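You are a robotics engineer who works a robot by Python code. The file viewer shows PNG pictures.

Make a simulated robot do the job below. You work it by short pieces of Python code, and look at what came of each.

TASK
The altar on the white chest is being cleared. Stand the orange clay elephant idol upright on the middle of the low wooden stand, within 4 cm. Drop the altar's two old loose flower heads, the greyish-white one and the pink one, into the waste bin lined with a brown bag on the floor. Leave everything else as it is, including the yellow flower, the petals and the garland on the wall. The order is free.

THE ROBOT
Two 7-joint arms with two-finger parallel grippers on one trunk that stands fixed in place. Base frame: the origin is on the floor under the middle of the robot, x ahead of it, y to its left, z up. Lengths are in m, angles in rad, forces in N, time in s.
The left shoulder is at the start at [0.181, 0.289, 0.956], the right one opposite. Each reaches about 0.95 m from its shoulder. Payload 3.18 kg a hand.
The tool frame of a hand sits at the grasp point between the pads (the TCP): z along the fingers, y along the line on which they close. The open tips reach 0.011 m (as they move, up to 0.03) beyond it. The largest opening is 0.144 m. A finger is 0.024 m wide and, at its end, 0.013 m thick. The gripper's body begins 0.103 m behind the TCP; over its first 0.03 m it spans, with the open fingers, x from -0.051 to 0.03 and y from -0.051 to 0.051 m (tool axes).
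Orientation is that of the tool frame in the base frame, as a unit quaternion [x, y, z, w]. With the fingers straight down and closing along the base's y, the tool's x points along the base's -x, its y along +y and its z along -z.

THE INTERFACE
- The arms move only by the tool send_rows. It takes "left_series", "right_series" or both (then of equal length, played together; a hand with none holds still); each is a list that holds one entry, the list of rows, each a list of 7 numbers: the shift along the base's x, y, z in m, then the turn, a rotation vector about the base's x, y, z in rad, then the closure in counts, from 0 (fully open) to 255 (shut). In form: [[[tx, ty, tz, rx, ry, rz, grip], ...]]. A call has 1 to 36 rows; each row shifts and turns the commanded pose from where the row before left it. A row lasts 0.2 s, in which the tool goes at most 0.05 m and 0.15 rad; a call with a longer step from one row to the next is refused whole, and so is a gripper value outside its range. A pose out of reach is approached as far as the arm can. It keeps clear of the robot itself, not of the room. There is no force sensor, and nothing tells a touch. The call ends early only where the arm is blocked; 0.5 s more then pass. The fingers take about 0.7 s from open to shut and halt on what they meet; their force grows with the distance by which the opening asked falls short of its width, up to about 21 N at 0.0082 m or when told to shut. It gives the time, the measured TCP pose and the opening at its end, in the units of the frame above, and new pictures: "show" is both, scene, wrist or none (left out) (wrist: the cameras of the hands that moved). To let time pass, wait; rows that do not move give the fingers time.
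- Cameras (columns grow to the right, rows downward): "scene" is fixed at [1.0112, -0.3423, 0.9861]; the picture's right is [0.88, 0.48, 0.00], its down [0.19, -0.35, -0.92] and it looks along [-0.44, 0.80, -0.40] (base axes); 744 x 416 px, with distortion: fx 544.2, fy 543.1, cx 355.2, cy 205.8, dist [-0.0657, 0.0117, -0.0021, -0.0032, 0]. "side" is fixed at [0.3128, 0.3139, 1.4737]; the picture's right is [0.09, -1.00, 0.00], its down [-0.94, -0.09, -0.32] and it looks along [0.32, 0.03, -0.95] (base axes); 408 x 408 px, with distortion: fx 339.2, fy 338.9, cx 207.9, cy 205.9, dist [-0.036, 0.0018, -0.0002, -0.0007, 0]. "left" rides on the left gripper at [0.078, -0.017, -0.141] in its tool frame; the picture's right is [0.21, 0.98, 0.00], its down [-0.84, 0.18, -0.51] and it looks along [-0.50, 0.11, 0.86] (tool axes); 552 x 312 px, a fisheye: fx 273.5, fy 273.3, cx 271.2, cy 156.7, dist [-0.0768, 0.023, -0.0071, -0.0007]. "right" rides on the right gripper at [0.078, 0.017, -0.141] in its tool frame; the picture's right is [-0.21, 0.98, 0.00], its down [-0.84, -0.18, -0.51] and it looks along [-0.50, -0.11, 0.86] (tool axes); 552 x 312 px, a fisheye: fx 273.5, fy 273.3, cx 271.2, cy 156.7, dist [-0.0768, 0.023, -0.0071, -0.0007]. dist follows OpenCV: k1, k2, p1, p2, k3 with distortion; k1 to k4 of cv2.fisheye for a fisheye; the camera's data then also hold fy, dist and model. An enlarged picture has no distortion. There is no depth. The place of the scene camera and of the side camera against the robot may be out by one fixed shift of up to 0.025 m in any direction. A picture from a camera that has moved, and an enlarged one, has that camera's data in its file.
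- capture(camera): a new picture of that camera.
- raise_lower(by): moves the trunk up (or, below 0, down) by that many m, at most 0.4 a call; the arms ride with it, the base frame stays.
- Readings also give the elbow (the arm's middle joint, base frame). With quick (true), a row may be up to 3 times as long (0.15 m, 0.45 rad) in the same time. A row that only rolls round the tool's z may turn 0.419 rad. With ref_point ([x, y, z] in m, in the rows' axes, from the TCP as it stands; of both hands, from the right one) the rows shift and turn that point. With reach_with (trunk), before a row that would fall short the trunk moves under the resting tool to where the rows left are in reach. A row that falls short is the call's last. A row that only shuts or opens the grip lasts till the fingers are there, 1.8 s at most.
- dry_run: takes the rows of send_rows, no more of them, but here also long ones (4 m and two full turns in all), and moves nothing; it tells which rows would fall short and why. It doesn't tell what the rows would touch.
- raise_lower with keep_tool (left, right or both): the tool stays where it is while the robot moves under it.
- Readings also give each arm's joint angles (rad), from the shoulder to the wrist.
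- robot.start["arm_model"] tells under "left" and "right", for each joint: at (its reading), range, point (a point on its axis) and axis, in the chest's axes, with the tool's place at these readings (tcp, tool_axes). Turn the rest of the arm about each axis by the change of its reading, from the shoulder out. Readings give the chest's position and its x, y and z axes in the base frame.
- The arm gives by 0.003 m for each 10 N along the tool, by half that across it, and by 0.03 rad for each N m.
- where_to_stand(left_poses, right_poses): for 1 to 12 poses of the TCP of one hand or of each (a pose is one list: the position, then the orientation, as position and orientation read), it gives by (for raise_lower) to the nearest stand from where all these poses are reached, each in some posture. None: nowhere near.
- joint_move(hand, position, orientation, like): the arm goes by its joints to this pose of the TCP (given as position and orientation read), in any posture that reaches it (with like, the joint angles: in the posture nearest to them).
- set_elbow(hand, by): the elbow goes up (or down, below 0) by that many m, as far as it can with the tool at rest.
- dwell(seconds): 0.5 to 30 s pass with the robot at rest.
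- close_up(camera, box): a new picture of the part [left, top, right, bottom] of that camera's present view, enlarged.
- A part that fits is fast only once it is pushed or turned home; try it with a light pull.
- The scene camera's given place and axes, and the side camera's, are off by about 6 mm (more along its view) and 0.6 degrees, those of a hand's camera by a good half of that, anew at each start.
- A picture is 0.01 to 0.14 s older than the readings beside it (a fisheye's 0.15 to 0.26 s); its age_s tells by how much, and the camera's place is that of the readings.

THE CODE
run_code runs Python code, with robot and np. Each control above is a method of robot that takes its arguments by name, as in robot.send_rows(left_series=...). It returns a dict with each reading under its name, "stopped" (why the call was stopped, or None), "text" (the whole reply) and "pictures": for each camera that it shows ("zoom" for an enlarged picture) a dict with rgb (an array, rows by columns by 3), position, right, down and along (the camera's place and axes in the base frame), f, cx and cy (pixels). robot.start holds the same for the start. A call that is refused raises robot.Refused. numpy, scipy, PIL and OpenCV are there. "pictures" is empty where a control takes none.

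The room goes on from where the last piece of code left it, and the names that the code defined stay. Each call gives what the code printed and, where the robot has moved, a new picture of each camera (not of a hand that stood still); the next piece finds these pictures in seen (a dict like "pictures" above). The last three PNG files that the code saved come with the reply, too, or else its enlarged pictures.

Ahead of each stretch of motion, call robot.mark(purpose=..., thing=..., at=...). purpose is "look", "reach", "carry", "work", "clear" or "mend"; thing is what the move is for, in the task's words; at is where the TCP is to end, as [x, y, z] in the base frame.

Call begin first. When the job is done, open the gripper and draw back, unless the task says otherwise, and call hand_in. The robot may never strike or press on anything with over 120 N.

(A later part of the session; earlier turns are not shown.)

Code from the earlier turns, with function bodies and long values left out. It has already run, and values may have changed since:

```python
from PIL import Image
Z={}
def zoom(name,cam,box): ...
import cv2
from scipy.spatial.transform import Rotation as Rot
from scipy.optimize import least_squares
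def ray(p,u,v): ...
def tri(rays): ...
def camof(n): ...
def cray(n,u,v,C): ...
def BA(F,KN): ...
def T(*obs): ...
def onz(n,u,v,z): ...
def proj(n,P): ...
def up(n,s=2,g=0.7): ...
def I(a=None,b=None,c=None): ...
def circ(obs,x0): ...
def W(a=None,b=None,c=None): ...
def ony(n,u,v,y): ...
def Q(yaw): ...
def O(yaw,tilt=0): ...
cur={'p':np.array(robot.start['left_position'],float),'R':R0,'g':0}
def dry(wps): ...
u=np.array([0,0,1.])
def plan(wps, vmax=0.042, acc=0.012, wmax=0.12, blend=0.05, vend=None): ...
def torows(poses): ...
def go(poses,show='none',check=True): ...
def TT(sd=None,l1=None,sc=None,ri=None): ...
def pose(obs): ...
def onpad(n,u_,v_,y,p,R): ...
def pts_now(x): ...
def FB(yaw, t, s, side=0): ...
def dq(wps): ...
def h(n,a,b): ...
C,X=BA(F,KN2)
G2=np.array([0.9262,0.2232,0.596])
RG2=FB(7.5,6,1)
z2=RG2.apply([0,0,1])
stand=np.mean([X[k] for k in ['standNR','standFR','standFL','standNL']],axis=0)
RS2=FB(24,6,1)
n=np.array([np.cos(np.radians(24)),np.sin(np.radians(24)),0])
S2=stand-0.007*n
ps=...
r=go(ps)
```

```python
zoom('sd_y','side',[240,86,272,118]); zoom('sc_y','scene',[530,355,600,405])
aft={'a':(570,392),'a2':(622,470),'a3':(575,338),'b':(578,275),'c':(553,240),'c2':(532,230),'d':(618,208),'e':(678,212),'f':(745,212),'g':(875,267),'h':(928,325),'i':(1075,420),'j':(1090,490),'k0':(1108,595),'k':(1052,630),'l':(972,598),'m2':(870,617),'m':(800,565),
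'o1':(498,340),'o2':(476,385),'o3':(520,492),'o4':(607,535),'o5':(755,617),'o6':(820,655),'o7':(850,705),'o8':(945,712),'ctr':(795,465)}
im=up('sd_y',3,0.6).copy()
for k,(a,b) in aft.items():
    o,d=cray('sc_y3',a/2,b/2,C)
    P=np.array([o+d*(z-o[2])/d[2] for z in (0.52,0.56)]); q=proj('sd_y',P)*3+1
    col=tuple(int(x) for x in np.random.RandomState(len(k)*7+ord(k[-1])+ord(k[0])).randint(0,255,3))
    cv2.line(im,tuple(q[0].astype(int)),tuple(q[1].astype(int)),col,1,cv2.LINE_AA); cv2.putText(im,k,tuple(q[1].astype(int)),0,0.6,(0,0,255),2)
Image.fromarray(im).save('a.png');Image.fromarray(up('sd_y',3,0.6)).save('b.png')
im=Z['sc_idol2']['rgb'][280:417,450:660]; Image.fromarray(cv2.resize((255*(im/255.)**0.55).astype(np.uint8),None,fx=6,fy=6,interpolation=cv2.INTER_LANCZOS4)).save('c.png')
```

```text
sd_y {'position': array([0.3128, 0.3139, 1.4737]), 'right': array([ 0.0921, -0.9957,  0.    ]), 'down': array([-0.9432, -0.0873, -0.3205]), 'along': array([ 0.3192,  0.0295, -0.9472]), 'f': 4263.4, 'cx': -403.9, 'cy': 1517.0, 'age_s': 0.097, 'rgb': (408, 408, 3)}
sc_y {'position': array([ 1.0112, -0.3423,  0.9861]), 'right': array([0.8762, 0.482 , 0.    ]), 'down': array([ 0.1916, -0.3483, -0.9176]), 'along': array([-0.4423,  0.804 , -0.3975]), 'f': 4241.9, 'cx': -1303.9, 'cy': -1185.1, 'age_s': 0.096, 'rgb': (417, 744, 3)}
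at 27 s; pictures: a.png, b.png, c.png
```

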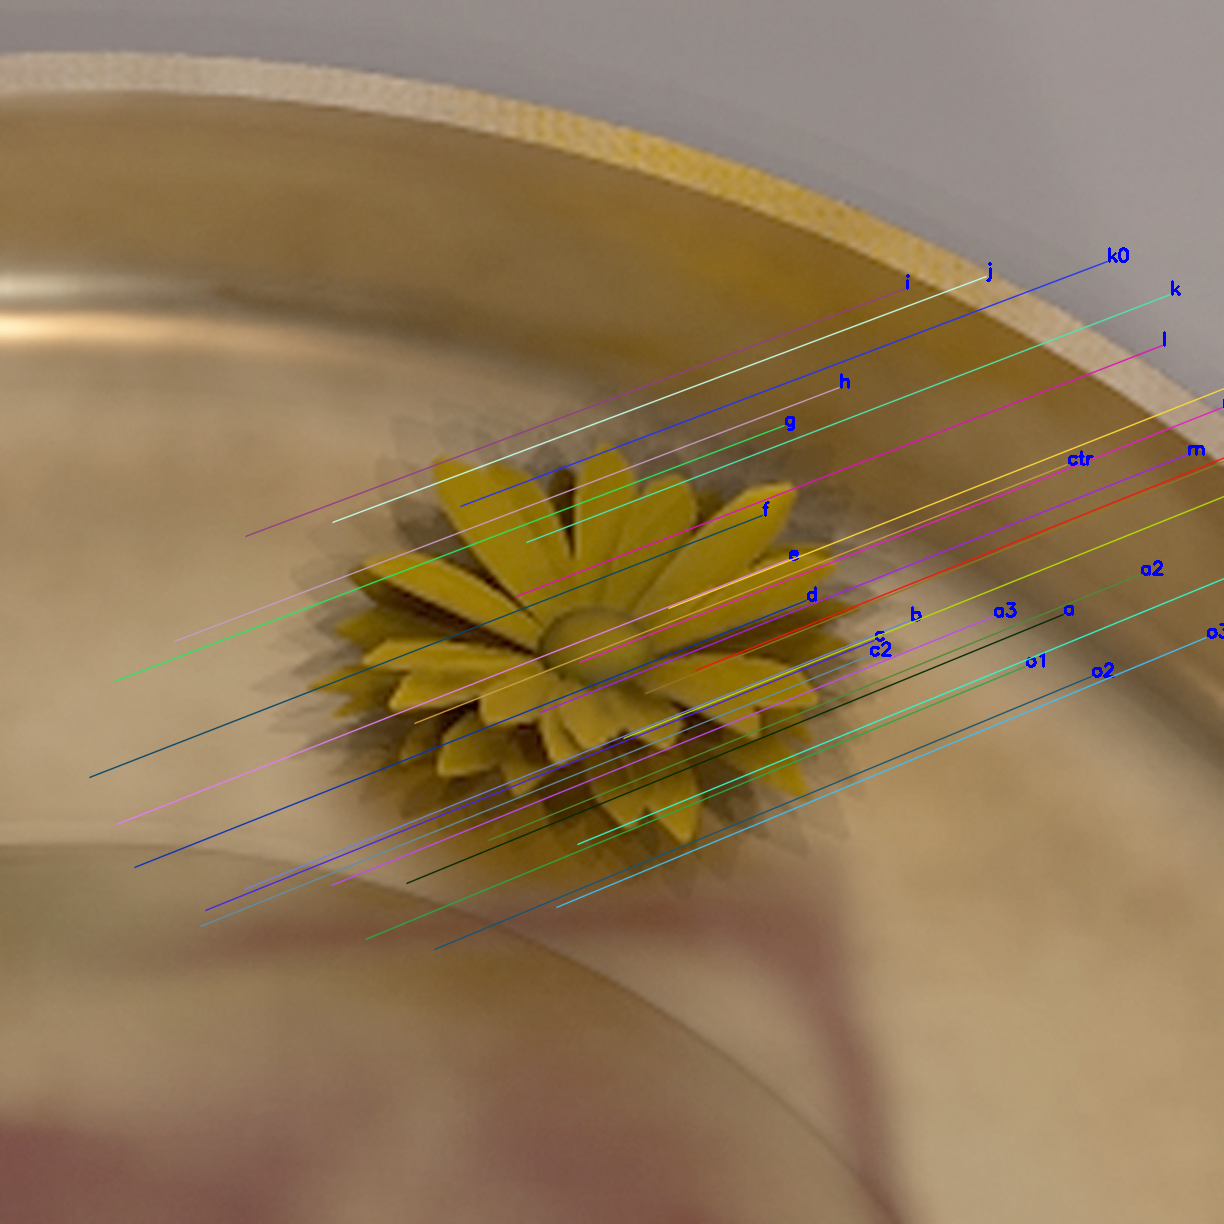

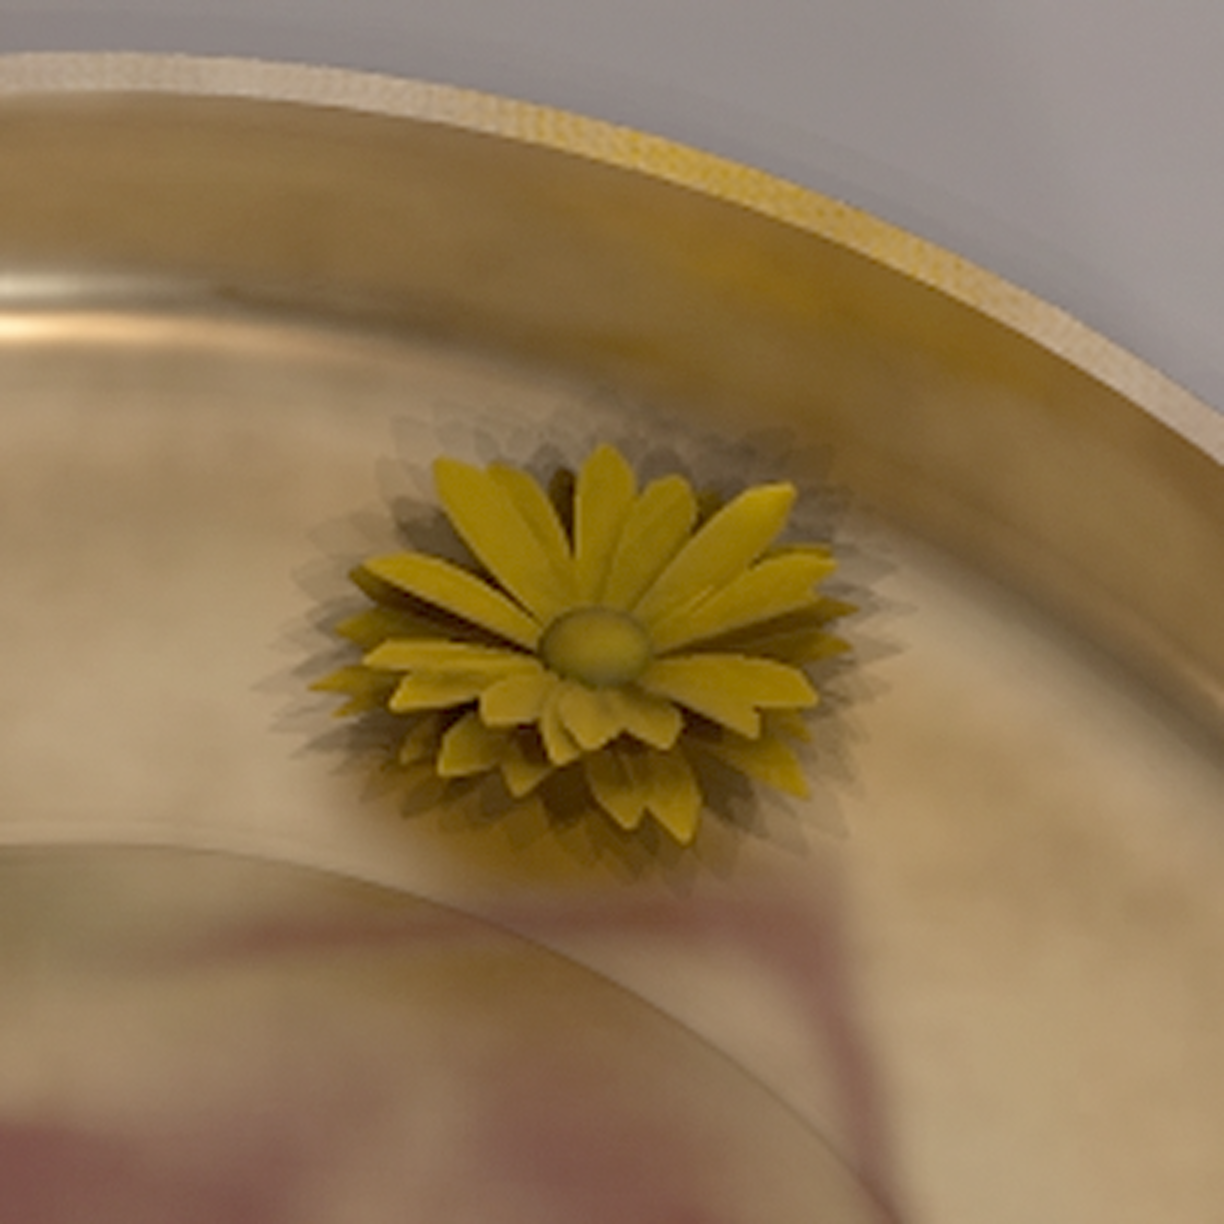

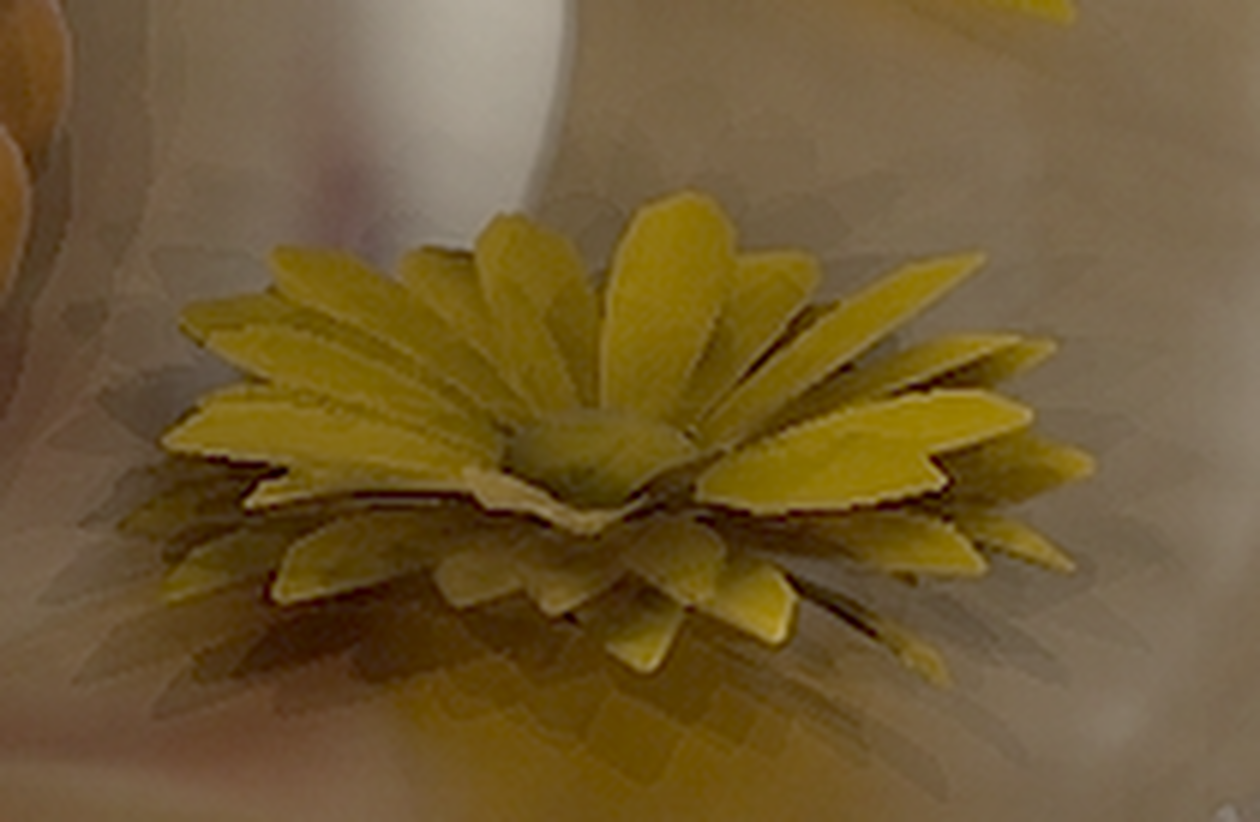

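```python
sdm={'i':(437,460),'j':(490,466),'k0':(605,445),'k':(680,477),'l':(792,484),'m2':(835,565),'g':(366,565),'h':(350,573),'f':(365,660),'e':(392,708),'d':(482,715),'c':(562,762),'b':(595,748),'a3':(668,747),'a':(757,735),'a2':(815,700),'o1':(628,828),'o2':(688,842),'o3':(807,797),'c2':(517,795),'ctr':(597,648)}
Y={}
for k,(a,b) in sdm.items():
    P,e=T(('sd_y',(a-1)/3,(b-1)/3),('sc_y3',aft[k][0]/2,aft[k][1]/2)); Y[k]=P; print(k,P,e[0])
Yc=Y['ctr']; keys=[k for k in Y]; M=np.array([Y[k]-Yc for k in keys])
inner=np.array([Y[k] for k in ['i','k0','k','l','m2','g','f','e','d','b','a3','a','a2']]); 
w,v=np.linalg.eigh(np.cov(inner.T)); ax=v[:,0]*np.sign(v[2,0]); print('axis now',ax,np.degrees(np.arccos(ax[2])))
bef=np.array([(165,440),(250,503),(200,340),(182,315),(275,252),(405,255),(500,215),(690,195),(815,258),(985,257),(1020,340),(1055,345),(1030,412),(945,480),(470,470),(200,400),(1095,460),(1075,568),(985,570),(945,680),(785,640),(650,670),(550,612),(450,603),(275,602),(165,598),(120,525),(600,530),(700,600)],float)
bpx=(bef+0.5)/6-0.5+[450,280]; bc=np.array([600,455])/6+[450,280]
o,d=cray('sc_idol2',*bc,C); c0=o+d*(Yc[2]-o[2])/d[2]; print('centre before',c0,'now',Yc)
from scipy.spatial import cKDTree
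tree=cKDTree(bpx); res_=[]
rs=np.random.RandomState(0)
def fres(x,idx=None):
    q=proj('sc_idol2',c0+np.r_[x[3:5],0]+Rot.from_rotvec(x[:3]).apply(M[:-1]))
    return q
for it in range(1500):
    x=np.r_[(Rot.from_rotvec(np.r_[rs.uniform(-0.7,0.7,2),0])*Rot.from_rotvec(ax*rs.uniform(-np.pi,np.pi))).as_rotvec(),0,0]
    q=fres(x); dd,idx=tree.query(q)
    if np.median(dd)>12: continue
    for j in range(4):
        s=least_squares(lambda x:np.r_[(fres(x)-bpx[idx]).ravel(),x[3:]*1500],x,loss='cauchy',f_scale=2,max_nfev=10); x=s.x
        dd,idx=tree.query(fres(x))
    res_.append((np.sum(np.minimum(dd,6)**2),x,dd))
res_.sort(key=lambda t:t[0]); last=None;cnt=0
for c_,x,dd in res_:
    if last is not None and any((Rot.from_rotvec(x[:3])*Rot.from_rotvec(l[:3]).inv()).magnitude()<0.06 for l in last): continue
    last=(last or [])+[x]; print(round(c_,1),'rot',np.degrees(x[:3]).round(1),'angle',np.degrees(np.linalg.norm(x[:3])).round(1),'axis before',Rot.from_rotvec(x[:3]).apply(ax),dd.round(1)); cnt+=1
    if cnt>5: break
```

```text
i [1.0094 0.2372 0.5321] 0.0002
j [1.0112 0.2325 0.5298] 0.0001
k0 [1.0141 0.2225 0.5295] 0.0003
k [1.011  0.216  0.5301] 0.0003
l [1.0056 0.2072 0.5376] 0.0002
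m2 [0.9993 0.2031 0.5361] 0.0001
g [0.9944 0.2428 0.5361] 0.0008
h [0.9981 0.244  0.5309] 0.0001
f [0.9845 0.2426 0.5371] 0.0004
e [0.98   0.2401 0.5371] 0.0003
d [0.9765 0.2328 0.5416] 0.0006
c [0.9727 0.2259 0.5419] 0.0002
b [0.9749 0.2233 0.5414] 0.0
a3 [0.976  0.217  0.5408] 0.0001
a [0.9769 0.2096 0.5419] 0.0002
a2 [0.9817 0.2047 0.5407] 0.0003
o1 [0.9707 0.2195 0.5364] 0.0001
o2 [0.9701 0.2143 0.5359] 0.0001
o3 [0.9753 0.2044 0.536 ] 0.0003
c2 [0.9709 0.2294 0.5394] 0.0002
ctr [0.992  0.2225 0.5316] 0.0001
axis now [0.2585 0.0727 0.9633] 15.577925149659155
centre before [0.9819 0.2237 0.5316] now [0.992  0.2225 0.5316]
109.5 rot [ -9.8 -34.9  -1.5] angle 36.3 axis before [-0.3291  0.2401  0.9132] [ 0.2  1.1  1.8  0.4 27.3  1.2  0.9  0.8  0.8  1.4  1.2  1.8  0.8  0.8
  0.1  2.8  6.3  1.4  1.2  3.2]
269.2 rot [ -8.6 -26.7  -0.6] angle 28.1 axis before [-0.1962  0.2193  0.9557] [ 3.1  1.4  9.3  2.  19.2  9.5  5.6  7.9  1.4  0.7  2.4  2.5  2.3  1.2
  3.4  2.7  5.4  1.9  1.8  1.5]
342.9 rot [ -0.4 -32.6   0.5] angle 32.6 axis before [-0.3019  0.0797  0.95  ] [ 4.3  4.8  6.1  0.7 13.3  2.6  0.9  1.   1.4  1.4  2.7  3.8  3.6  8.1
 10.5  0.5  7.6  4.4 18.3  4.2]
354.4 rot [ -1.  -25.7  -0.7] angle 25.8 axis before [-0.184   0.0887  0.9789] [ 3.7  1.9  4.8  6.7  8.7  0.4  2.2  2.5  3.7  5.2  3.5  1.4  2.1  4.8
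 10.   4.9  6.9  3.6 10.5  1.6]
388.3 rot [-11.9 -12.2 110.1] angle 111.5 axis before [-0.3933  0.1703  0.9035] [ 1.8  7.9  8.   5.7 19.2  1.   1.5  1.7  3.4  7.9  8.7  4.4 10.2 21.6
  2.6  0.2  3.8  9.9  1.   2.2]
401.4 rot [-51.7 -25.6  25.9] angle 63.3 axis before [-0.3282  0.7958  0.5089] [14.2  2.3  4.1  3.9 13.4  3.2  8.9  7.9 13.5  1.2  2.9 10.8  2.2  7.6
  2.3  2.   1.3  1.8 19.3  9.6]
at 27 s; pictures: none, as the robot has not moved
```

```python
xbest=res_[0][1]; Rbef=Rot.from_rotvec(xbest[:3])
def cnt(w): return int(round(255*(1-w/0.1438)))
zs2=RS2.apply([0,0,1])
robot.mark(purpose='clear',thing='orange clay elephant idol',at=[float(x) for x in S2-0.09*zs2])
r=go([(S2-0.001*u,RS2,255),(S2-0.001*u,RS2,255),(S2-0.001*u,RS2,cnt(0.085))])
zoom('sc_i9','scene',[450,140,610,255]); Image.fromarray(up('sc_i9',2)).save('a.png')
piv=np.array([0.9894,0.2218,0.522]); az=np.radians(150); er=np.array([np.cos(az),np.sin(az),0])
RY=O(-30,32); edge_t=np.array([0.011,0,0.028])
def tcpY(rad,z): return np.r_[(piv+rad*er)[:2],z]-RY.apply(edge_t)
print(tcpY(0.008,0.556),tcpY(0.017,0.532))
psY=plan([(S2-0.10*zs2,RS2,cnt(0.085)),(np.array([0.86,0.45,0.70]),O(-45,20),170),(tcpY(0.02,0.61),RY,248),(tcpY(0.007,0.556),RY,248)],vmax=0.036,acc=0.009,vend=0.005,blend=[0.025,0.08,0.04])
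for q,S_,g in psY: print(q,g)
```

```text
3 rows
time_s: 27.6
left_position: [0.8286, 0.653, 0.6144]
left_orientation: [0.544, 0.837, 0.044, 0.027]
left_grip_width: 0.0857
left_joint angles: [2.199, 0.651, -0.63, 0.401, 1.372, -1.894, -0.932]
left_elbow: [0.5014, 0.4939, 0.8569]
right_position: [0.5727, 0.0059, 0.7379]
right_orientation: [-0.001, 1.0, -0.001, -0.002]
right_grip_width: 0.1433
right_joint angles: [2.779, 0.197, -1.682, 1.826, -1.801, 1.745, -2.089]
right_elbow: [0.5528, -0.3304, 1.0214]
left joints allow a turn about the tool's z of: [2.094, -3.84]
trunk travel left (down, up): [0.0, 0.369]
chest position: [0.191, 0.0009, 0.9214]
chest axes: [[0.6388, 0.0, -0.7693], [0.0, 1.0, 0.0], [0.7693, 0.0, 0.6388]]
stopped None err [ 0.0001  0.0006 -0.0021] [ 0.0019  0.0024 -0.0006]
sc_i9 {'position': array([ 1.0112, -0.3423,  0.9861]), 'right': array([0.8762, 0.482 , 0.    ]), 'down': array([ 0.1916, -0.3483, -0.9176]), 'along': array([-0.4423,  0.804 , -0.3975]), 'f': 1933.4, 'cx': -259.0, 'cy': 237.5, 'age_s': 0.108, 'rgb': (417, 744, 3)}
[0.9777 0.2286 0.5856] [0.9699 0.2331 0.5616]
[0.828  0.6522 0.6211] 104.0
[0.8268 0.6516 0.6345] 104.0
[0.8246 0.6507 0.6569] 104.0
[0.8217 0.6493 0.6882] 104.0
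[0.8225 0.6315 0.7148] 110.0
[0.8297 0.5964 0.7125] 121.0
[0.8369 0.5614 0.7095] 133.0
[0.8442 0.5263 0.7065] 145.0
[0.8525 0.4916 0.7028] 156.0
[0.8628 0.4575 0.6977] 168.0
[0.8749 0.4244 0.6914] 180.0
[0.889  0.3922 0.6837] 191.0
[0.9044 0.3609 0.675 ] 202.0
[0.9199 0.3297 0.6663] 214.0
[0.9354 0.2986 0.6575] 225.0
[0.9494 0.2705 0.6496] 235.0
[0.9612 0.2479 0.6397] 243.0
[0.9697 0.2345 0.6241] 247.0
[0.974  0.2307 0.6076] 248.0
[0.9765 0.2292 0.5954] 248.0
[0.978  0.2284 0.5881] 248.0
[0.9786 0.2281 0.5856] 248.0
at 28 s; pictures: scene, left, side, sc_i9.png, a.png
```

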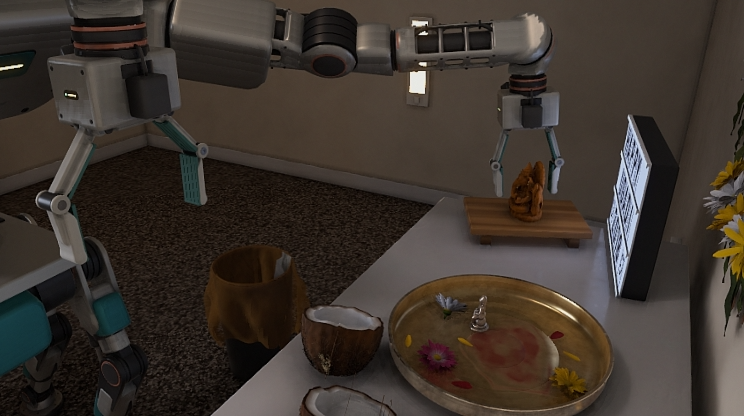

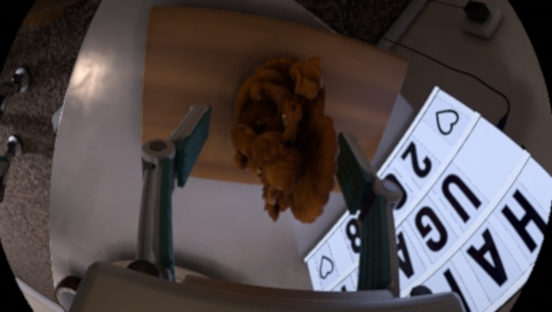

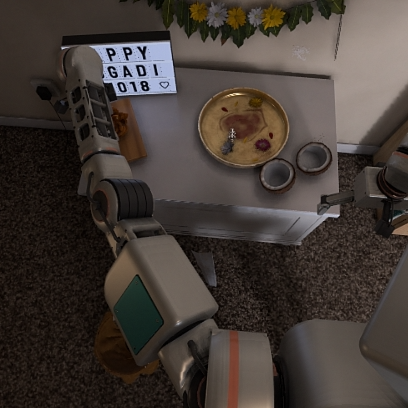

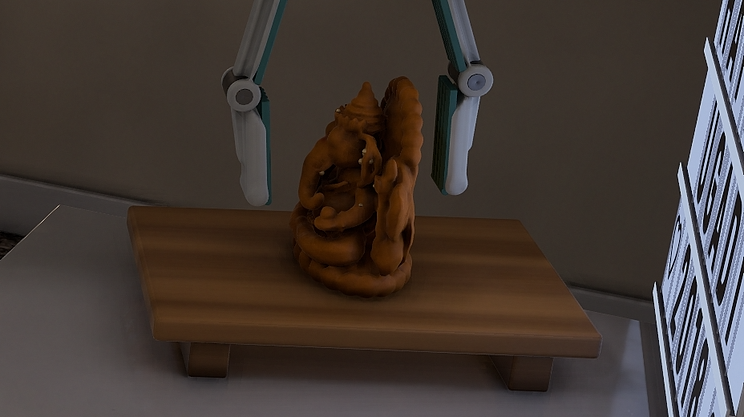

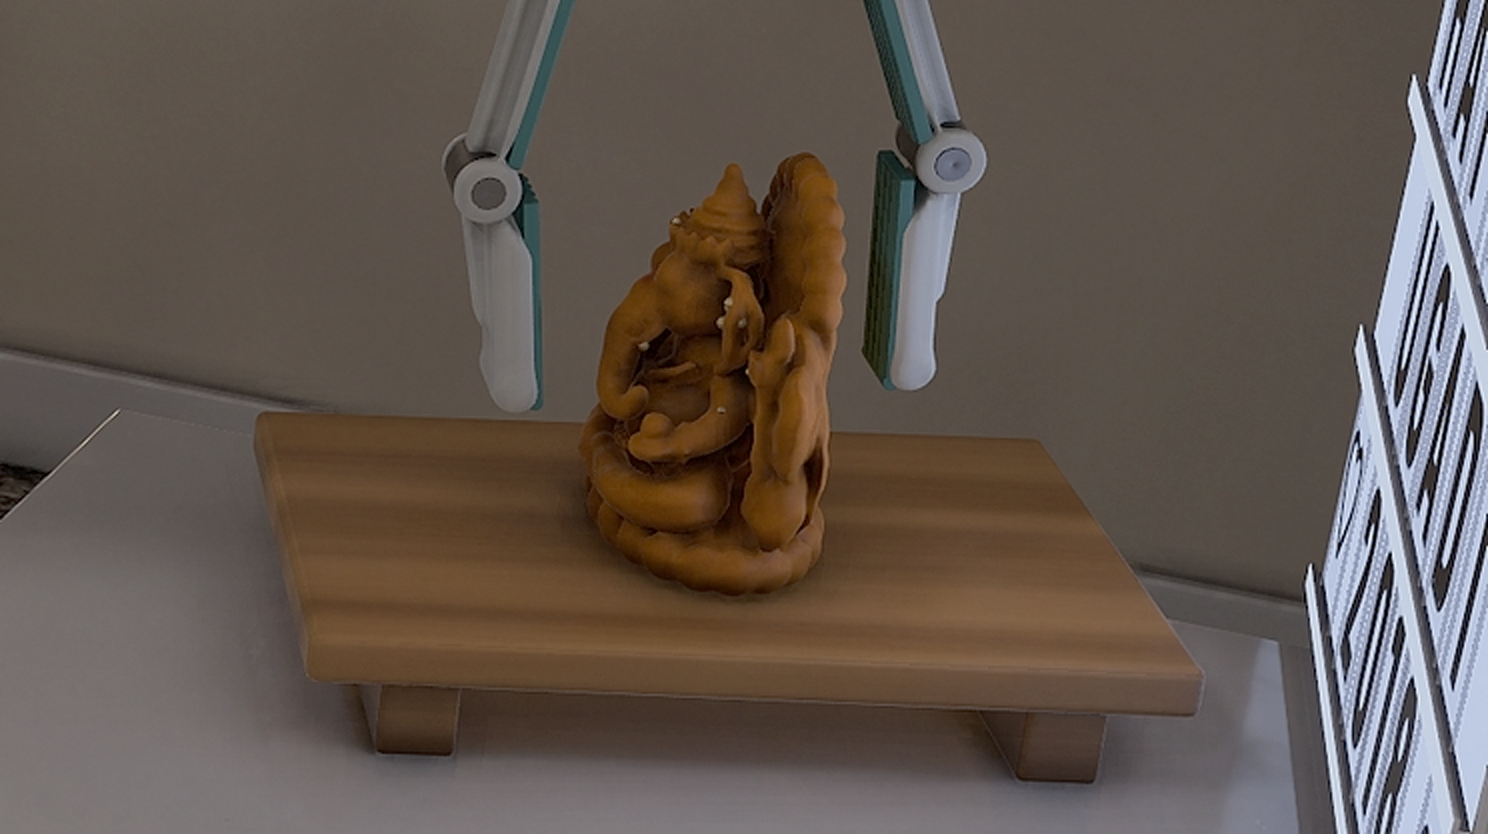

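```python
r=go(plan([(S2-0.085*zs2,RS2,cnt(0.085))],vmax=0.035,acc=0.014))
robot.mark(purpose='mend',thing='yellow flower',at=[float(x) for x in tcpY(0.017,0.532)])
psY=plan([(np.array([0.86,0.45,0.70]),O(-45,20),170),(tcpY(0.02,0.61),RY,248),(tcpY(0.007,0.556),RY,248)],vmax=0.038,acc=0.011,vend=0.005,blend=[0.08,0.04])
r=go(psY)
if r:
    zoom('sc_y10','scene',[510,325,610,405]); zoom('l10','left',[215,70,335,190])
    Image.fromarray(up('sc_y10',2,0.6)).save('a.png');Image.fromarray(up('l10',2,0.6)).save('b.png')
    pm=np.array(r['left_position']); Rm=Rot.from_quat(r['left_orientation'])
    for sx in (1,-1):
        for sy in (1,-1):
            P=pm+Rm.apply([0.011*sx,0.014*sy,0.028]); print(sx,sy,P,proj('sc_y10',P)[0].round()*2,proj('l10',P)[0].round()*2)
    for k in ('d','c2','g','ctr','a'): print(k,proj('l10',Y[k])[0].round()*2)
```

```text
5 rows
time_s: 29.2
left_position: [0.8207, 0.6471, 0.6993]
left_orientation: [0.544, 0.838, 0.043, 0.028]
left_grip_width: 0.0857
left_joint angles: [2.26, 0.71, -0.632, 0.572, 1.531, -2.171, -0.717]
left_elbow: [0.4924, 0.5128, 0.8772]
right_position: [0.5728, 0.0059, 0.7377]
right_orientation: [-0.001, 1.0, -0.001, -0.002]
right_grip_width: 0.1433
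right_joint angles: [2.775, 0.197, -1.684, 1.824, -1.801, 1.742, -2.089]
right_elbow: [0.5528, -0.3304, 1.0214]
left joints allow a turn about the tool's z of: [2.269, -3.665]
trunk travel left (down, up): [0.0, 0.369]
chest position: [0.1915, 0.0008, 0.9231]
chest axes: [[0.6413, 0.0001, -0.7673], [0.0, 1.0, 0.0001], [0.7673, 0.0, 0.6413]]
stopped None err [ 0.0003 -0.0017 -0.0027] [-0.001   0.0019  0.0003]
19 rows
time_s: 33.4
left_position: [0.9784, 0.2277, 0.5828]
left_orientation: [0.249, 0.929, -0.074, 0.265]
left_grip_width: 0.0041
left_joint angles: [1.972, 0.241, -0.625, 0.792, 1.23, -1.419, 0.108]
left_elbow: [0.5332, 0.3562, 0.7665]
right_position: [0.5728, 0.006, 0.7379]
right_orientation: [-0.001, 1.0, -0.001, -0.002]
right_grip_width: 0.1433
right_joint angles: [2.775, 0.197, -1.684, 1.824, -1.801, 1.742, -2.089]
right_elbow: [0.5528, -0.3304, 1.0214]
left joints allow a turn about the tool's z of: [3.142, -2.967]
trunk travel left (down, up): [0.0, 0.369]
chest position: [0.1915, 0.0008, 0.9231]
chest axes: [[0.6414, 0.0, -0.7672], [0.0, 1.0, 0.0], [0.7672, 0.0, 0.6414]]
stopped None err [-0.0002 -0.0004 -0.0028] [-0.0041  0.0039 -0.0017]
sc_y10 {'position': array([ 1.0112, -0.3423,  0.9861]), 'right': array([0.8762, 0.482 , 0.    ]), 'down': array([ 0.1916, -0.3483, -0.9176]), 'along': array([-0.4423,  0.804 , -0.3975]), 'f': 2675.6, 'cx': -659.4, 'cy': -594.9, 'age_s': 0.081, 'rgb': (417, 744, 3)}
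l10 {'position': array([0.8479, 0.2855, 0.6607]), 'right': array([ 0.3383,  0.9341, -0.1135]), 'down': array([ 0.4787, -0.0671,  0.8754]), 'along': array([ 0.8102, -0.3505, -0.47  ]), 'f': 1180.2, 'cx': 257.8, 'cy': 401.8, 'age_s': 0.178, 'rgb': (552, 552, 3)}
1 1 [0.9901 0.2369 0.5531] [862. 374.] [744. 532.]
1 -1 [0.976  0.2127 0.5533] [700. 454.] [382. 462.]
-1 1 [1.0063 0.2276 0.5648] [1016.  386.] [676. 778.]
-1 -1 [0.9922 0.2034 0.5649] [852. 470.] [332. 716.]
d [654. 306.]
c2 [590. 240.]
g [844. 380.]
ctr [600. 350.]
a [370. 354.]
at 33 s; pictures: scene, left, side, l10.png, a.png, b.png
```

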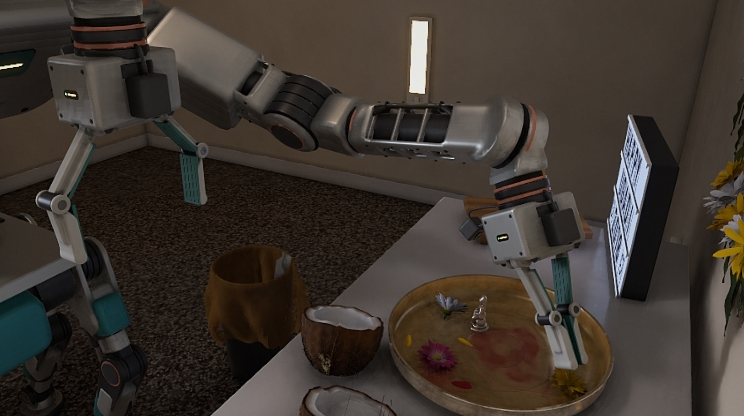

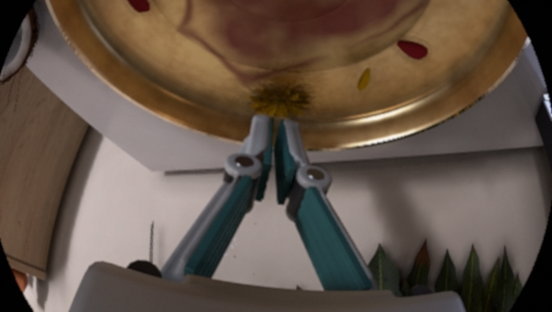

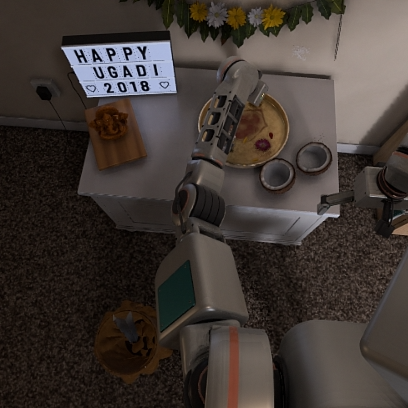

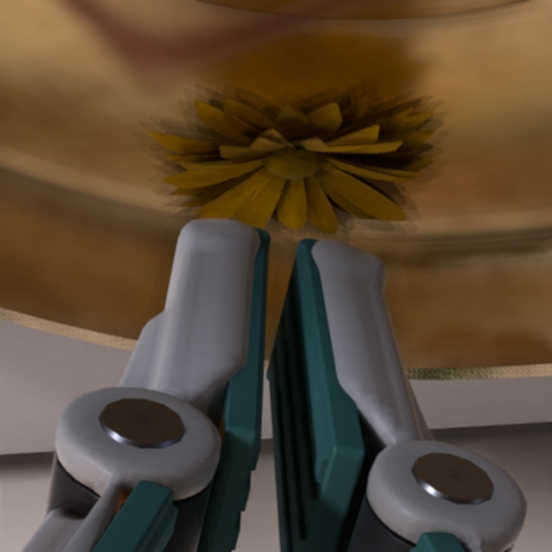

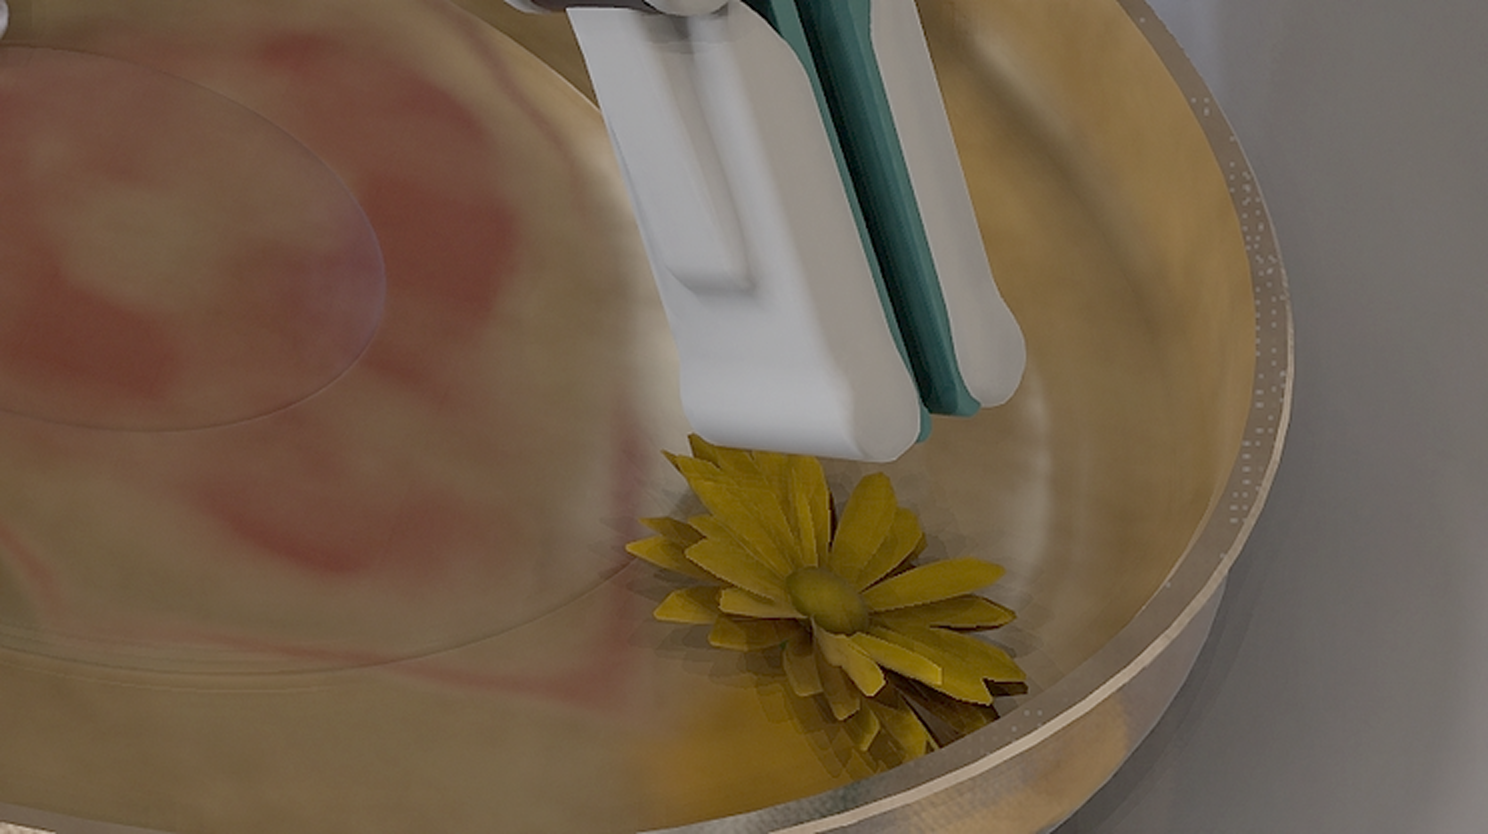

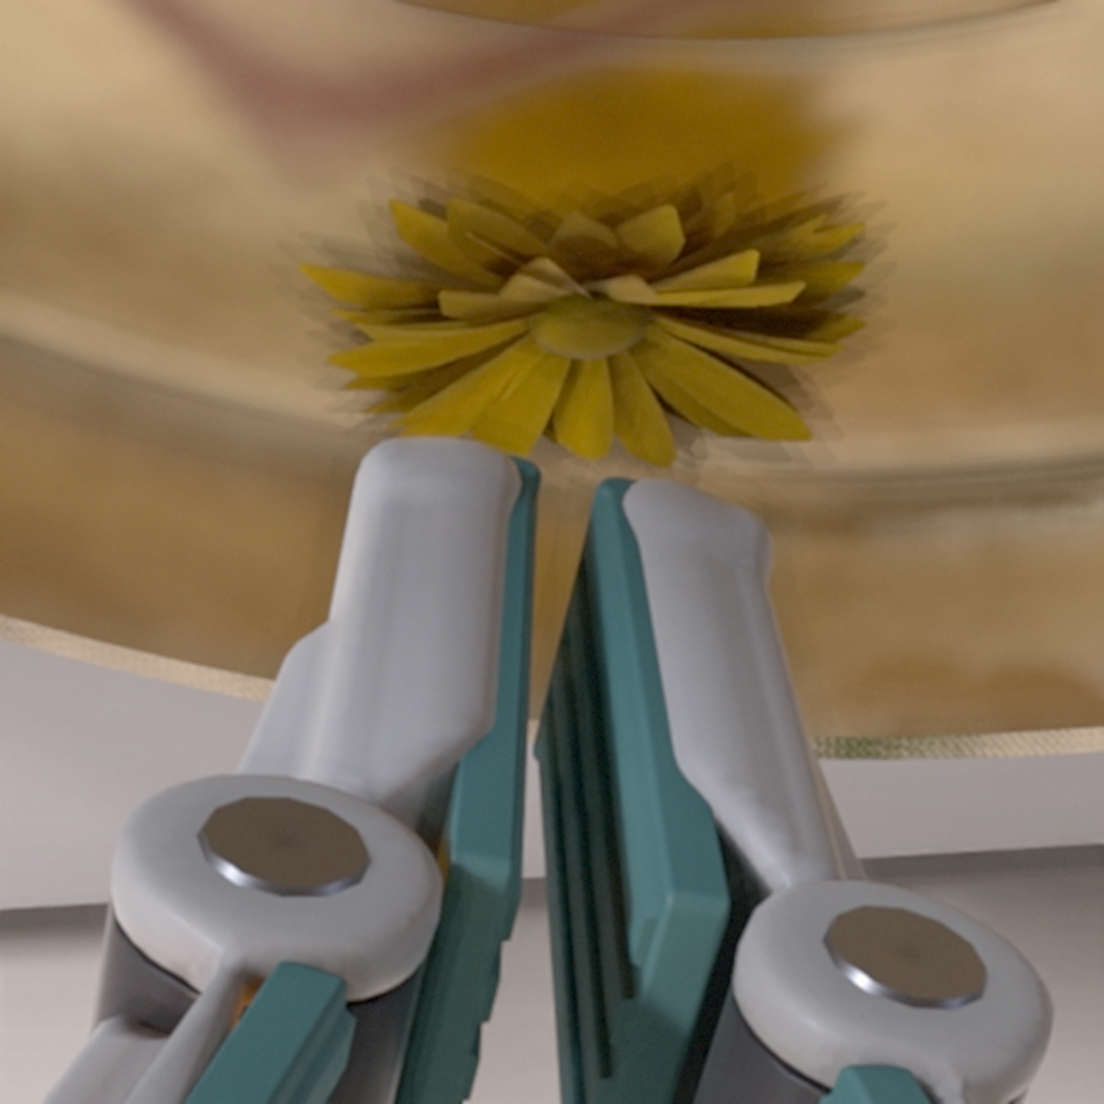

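```python
cur['p']=cur['p']+np.array([0,0,-0.0025])
ps=plan([(tcpY(0.010,0.5415),RY,248),(tcpY(0.0165,0.5325),RY,248)],vmax=0.007,acc=0.004,blend=0.004)
r=go(ps)
zoom('sc_y11','scene',[510,335,610,405]); zoom('l11','left',[215,60,335,180])
Image.fromarray(up('sc_y11',2,0.6)).save('a.png');Image.fromarray(up('l11',2,0.6)).save('b.png')
```

```text
6 rows
time_s: 35.2
left_position: [0.9706, 0.2325, 0.5626]
left_orientation: [0.249, 0.928, -0.074, 0.265]
left_grip_width: 0.0041
left_joint angles: [1.923, 0.26, -0.625, 0.836, 1.22, -1.396, 0.106]
left_elbow: [0.5279, 0.3659, 0.7505]
right_position: [0.5728, 0.0059, 0.7378]
right_orientation: [-0.001, 1.0, -0.001, -0.002]
right_grip_width: 0.1433
right_joint angles: [2.775, 0.197, -1.684, 1.826, -1.801, 1.742, -2.089]
right_elbow: [0.5528, -0.3304, 1.0214]
left joints allow a turn about the tool's z of: [3.142, -2.967]
trunk travel left (down, up): [0.0, 0.369]
chest position: [0.1915, 0.0008, 0.9231]
chest axes: [[0.6413, 0.0, -0.7673], [0.0, 1.0, 0.0], [0.7673, 0.0, 0.6413]]
stopped None err [ 0.0003 -0.0003  0.0005] [-0.0043  0.0033 -0.0022]
sc_y11 {'position': array([ 1.0112, -0.3423,  0.9861]), 'right': array([0.8762, 0.482 , 0.    ]), 'down': array([ 0.1916, -0.3483, -0.9176]), 'along': array([-0.4423,  0.804 , -0.3975]), 'f': 3041.5, 'cx': -800.7, 'cy': -733.3, 'age_s': 0.09, 'rgb': (417, 744, 3)}
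l11 {'position': array([0.8401, 0.2897, 0.6405]), 'right': array([ 0.3357,  0.9351, -0.1135]), 'down': array([ 0.4791, -0.0657,  0.8753]), 'along': array([ 0.8111, -0.3482, -0.4701]), 'f': 1167.5, 'cx': 257.4, 'cy': 448.1, 'age_s': 0.154, 'rgb': (552, 552, 3)}
at 35 s; pictures: scene, left, side, l11.png, a.png, b.png
```

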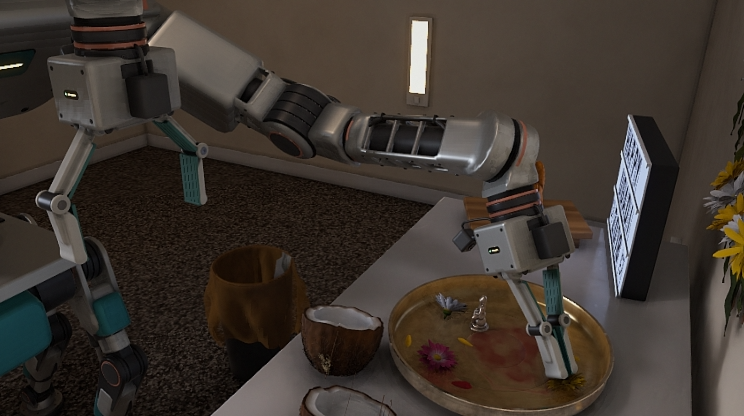

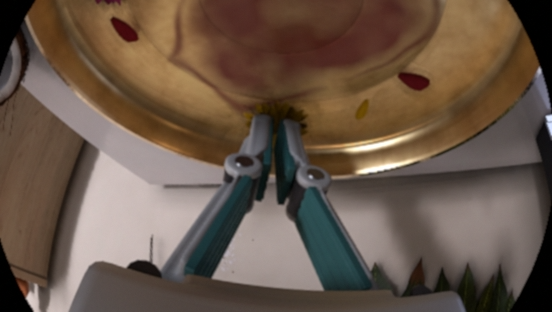

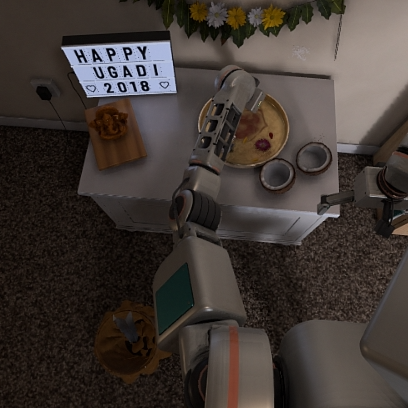

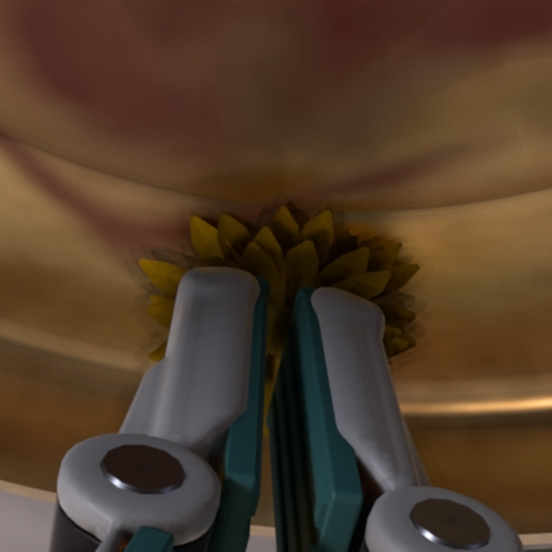

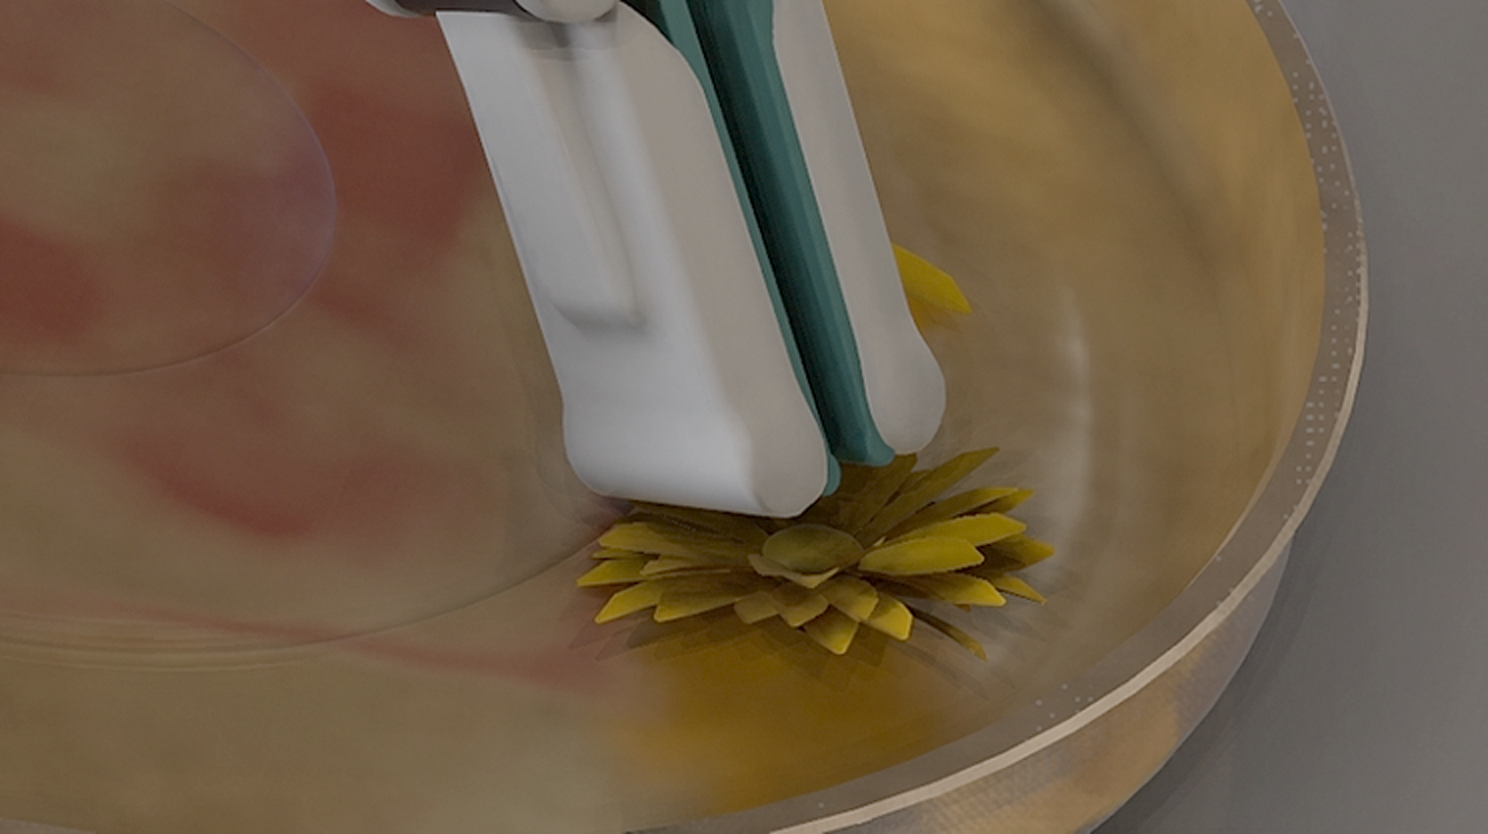

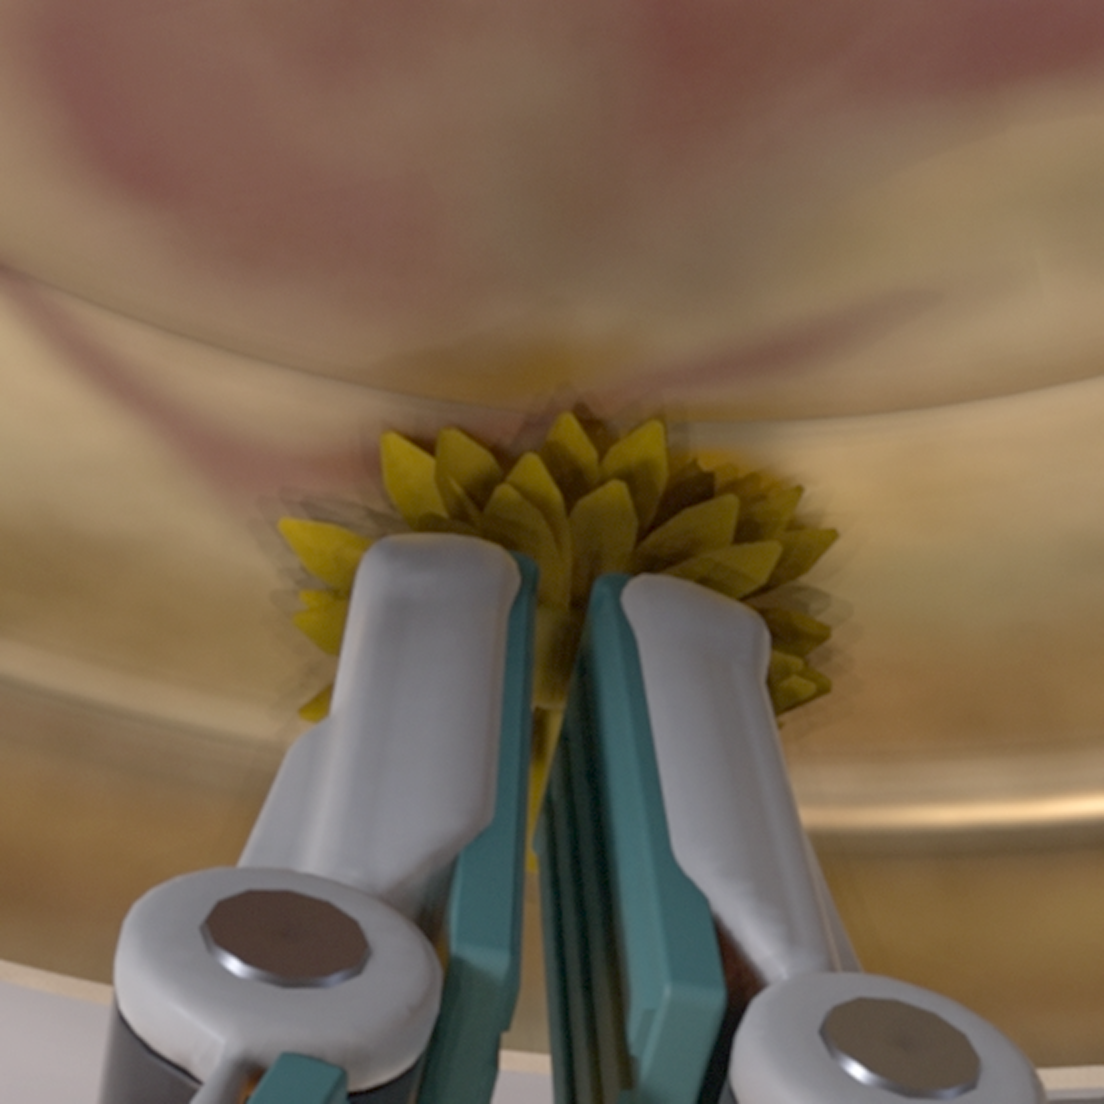

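```python
Wf=np.array([0.8125,0.3025,0.555]); RW=O(-17,0); gW=cnt(0.064)
robot.mark(purpose='reach',thing='greyish-white flower head',at=[float(x) for x in Wf])
ps=plan([(cur['p']+np.array([-0.015,0.008,0.075]),RY,240),(Wf+np.array([0.004,-0.002,0.095]),RW,gW),(Wf+0.06*u,RW,gW)],vmax=0.034,acc=0.01,vend=0.008,blend=[0.04,0.03])
for q,S_,g in ps: print(q,g)
r=go(ps)
if r:
    zoom('sc_y12','scene',[465,290,565,395]); zoom('l12','left',[190,40,370,220]); zoom('sc_w12','scene',[400,230,520,340])
    Image.fromarray(np.vstack([up('sc_idol2',1.5,0.6)[330:,500:],up('sc_y12',1.5,0.6)[330:,500:]])).save('a.png');Image.fromarray(up('l12',2,0.6)).save('b.png');Image.fromarray(up('sc_w12',2,0.6)).save('c.png')
    for k in ('stem','silverhead','ypA'): print(k,proj('l12',X[k])[0].round()*2)
```

```text
[0.9694 0.2333 0.5666] 248.0
[0.9668 0.2347 0.58  ] 246.0
[0.9623 0.2371 0.6022] 244.0
[0.9482 0.2437 0.6284] 235.0
[0.9219 0.2552 0.6401] 216.0
[0.8955 0.2665 0.6426] 198.0
[0.8691 0.2779 0.6451] 179.0
[0.8433 0.289  0.6475] 161.0
[0.8221 0.2981 0.6446] 146.0
[0.8142 0.3017 0.6296] 142.0
[0.8129 0.3023 0.6187] 142.0
[0.8125 0.3025 0.615 ] 142.0
12 rows
time_s: 38.4
left_position: [0.8117, 0.3, 0.6159]
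left_orientation: [0.148, 0.989, -0.002, -0.002]
left_grip_width: 0.0635
left_joint angles: [1.993, 0.469, -0.817, 1.211, 1.902, -2.41, 1.114]
left_elbow: [0.5135, 0.4321, 0.7806]
right_position: [0.5728, 0.0059, 0.7378]
right_orientation: [-0.001, 1.0, -0.001, -0.002]
right_grip_width: 0.1433
right_joint angles: [2.775, 0.197, -1.684, 1.826, -1.801, 1.742, -2.089]
right_elbow: [0.5528, -0.3304, 1.0214]
left joints allow a turn about the tool's z of: [4.189, -1.92]
trunk travel left (down, up): [0.0, 0.369]
chest position: [0.1915, 0.0008, 0.9231]
chest axes: [[0.6415, 0.0, -0.7671], [0.0, 1.0, 0.0], [0.7671, 0.0, 0.6415]]
stopped None err [-0.0008 -0.0025  0.0009] [-0.0034  0.0045 -0.0004]
sc_y12 {'position': array([ 1.0112, -0.3423,  0.9861]), 'right': array([0.8762, 0.482 , 0.    ]), 'down': array([ 0.1916, -0.3483, -0.9176]), 'along': array([-0.4423,  0.804 , -0.3975]), 'f': 2077.9, 'cx': -249.8, 'cy': -324.6, 'age_s': 0.075, 'rgb': (417, 744, 3)}
l12 {'position': array([0.7334, 0.3095, 0.7569]), 'right': array([ 0.087 ,  0.9962, -0.005 ]), 'down': array([ 0.861 , -0.0727,  0.5034]), 'along': array([ 0.5012, -0.0481, -0.8641]), 'f': 734.9, 'cx': 246.0, 'cy': 364.4, 'age_s': 0.172, 'rgb': (552, 552, 3)}
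sc_w12 {'position': array([ 1.0112, -0.3423,  0.9861]), 'right': array([0.8762, 0.482 , 0.    ]), 'down': array([ 0.1916, -0.3483, -0.9176]), 'along': array([-0.4423,  0.804 , -0.3975]), 'f': 2023.6, 'cx': -22.5, 'cy': -90.5, 'age_s': 0.075, 'rgb': (417, 744, 3)}
stem [400. 450.]
silverhead [476. 860.]
ypA [234. 700.]
at 38 s; pictures: scene, left, side, a.png, b.png, c.png
```

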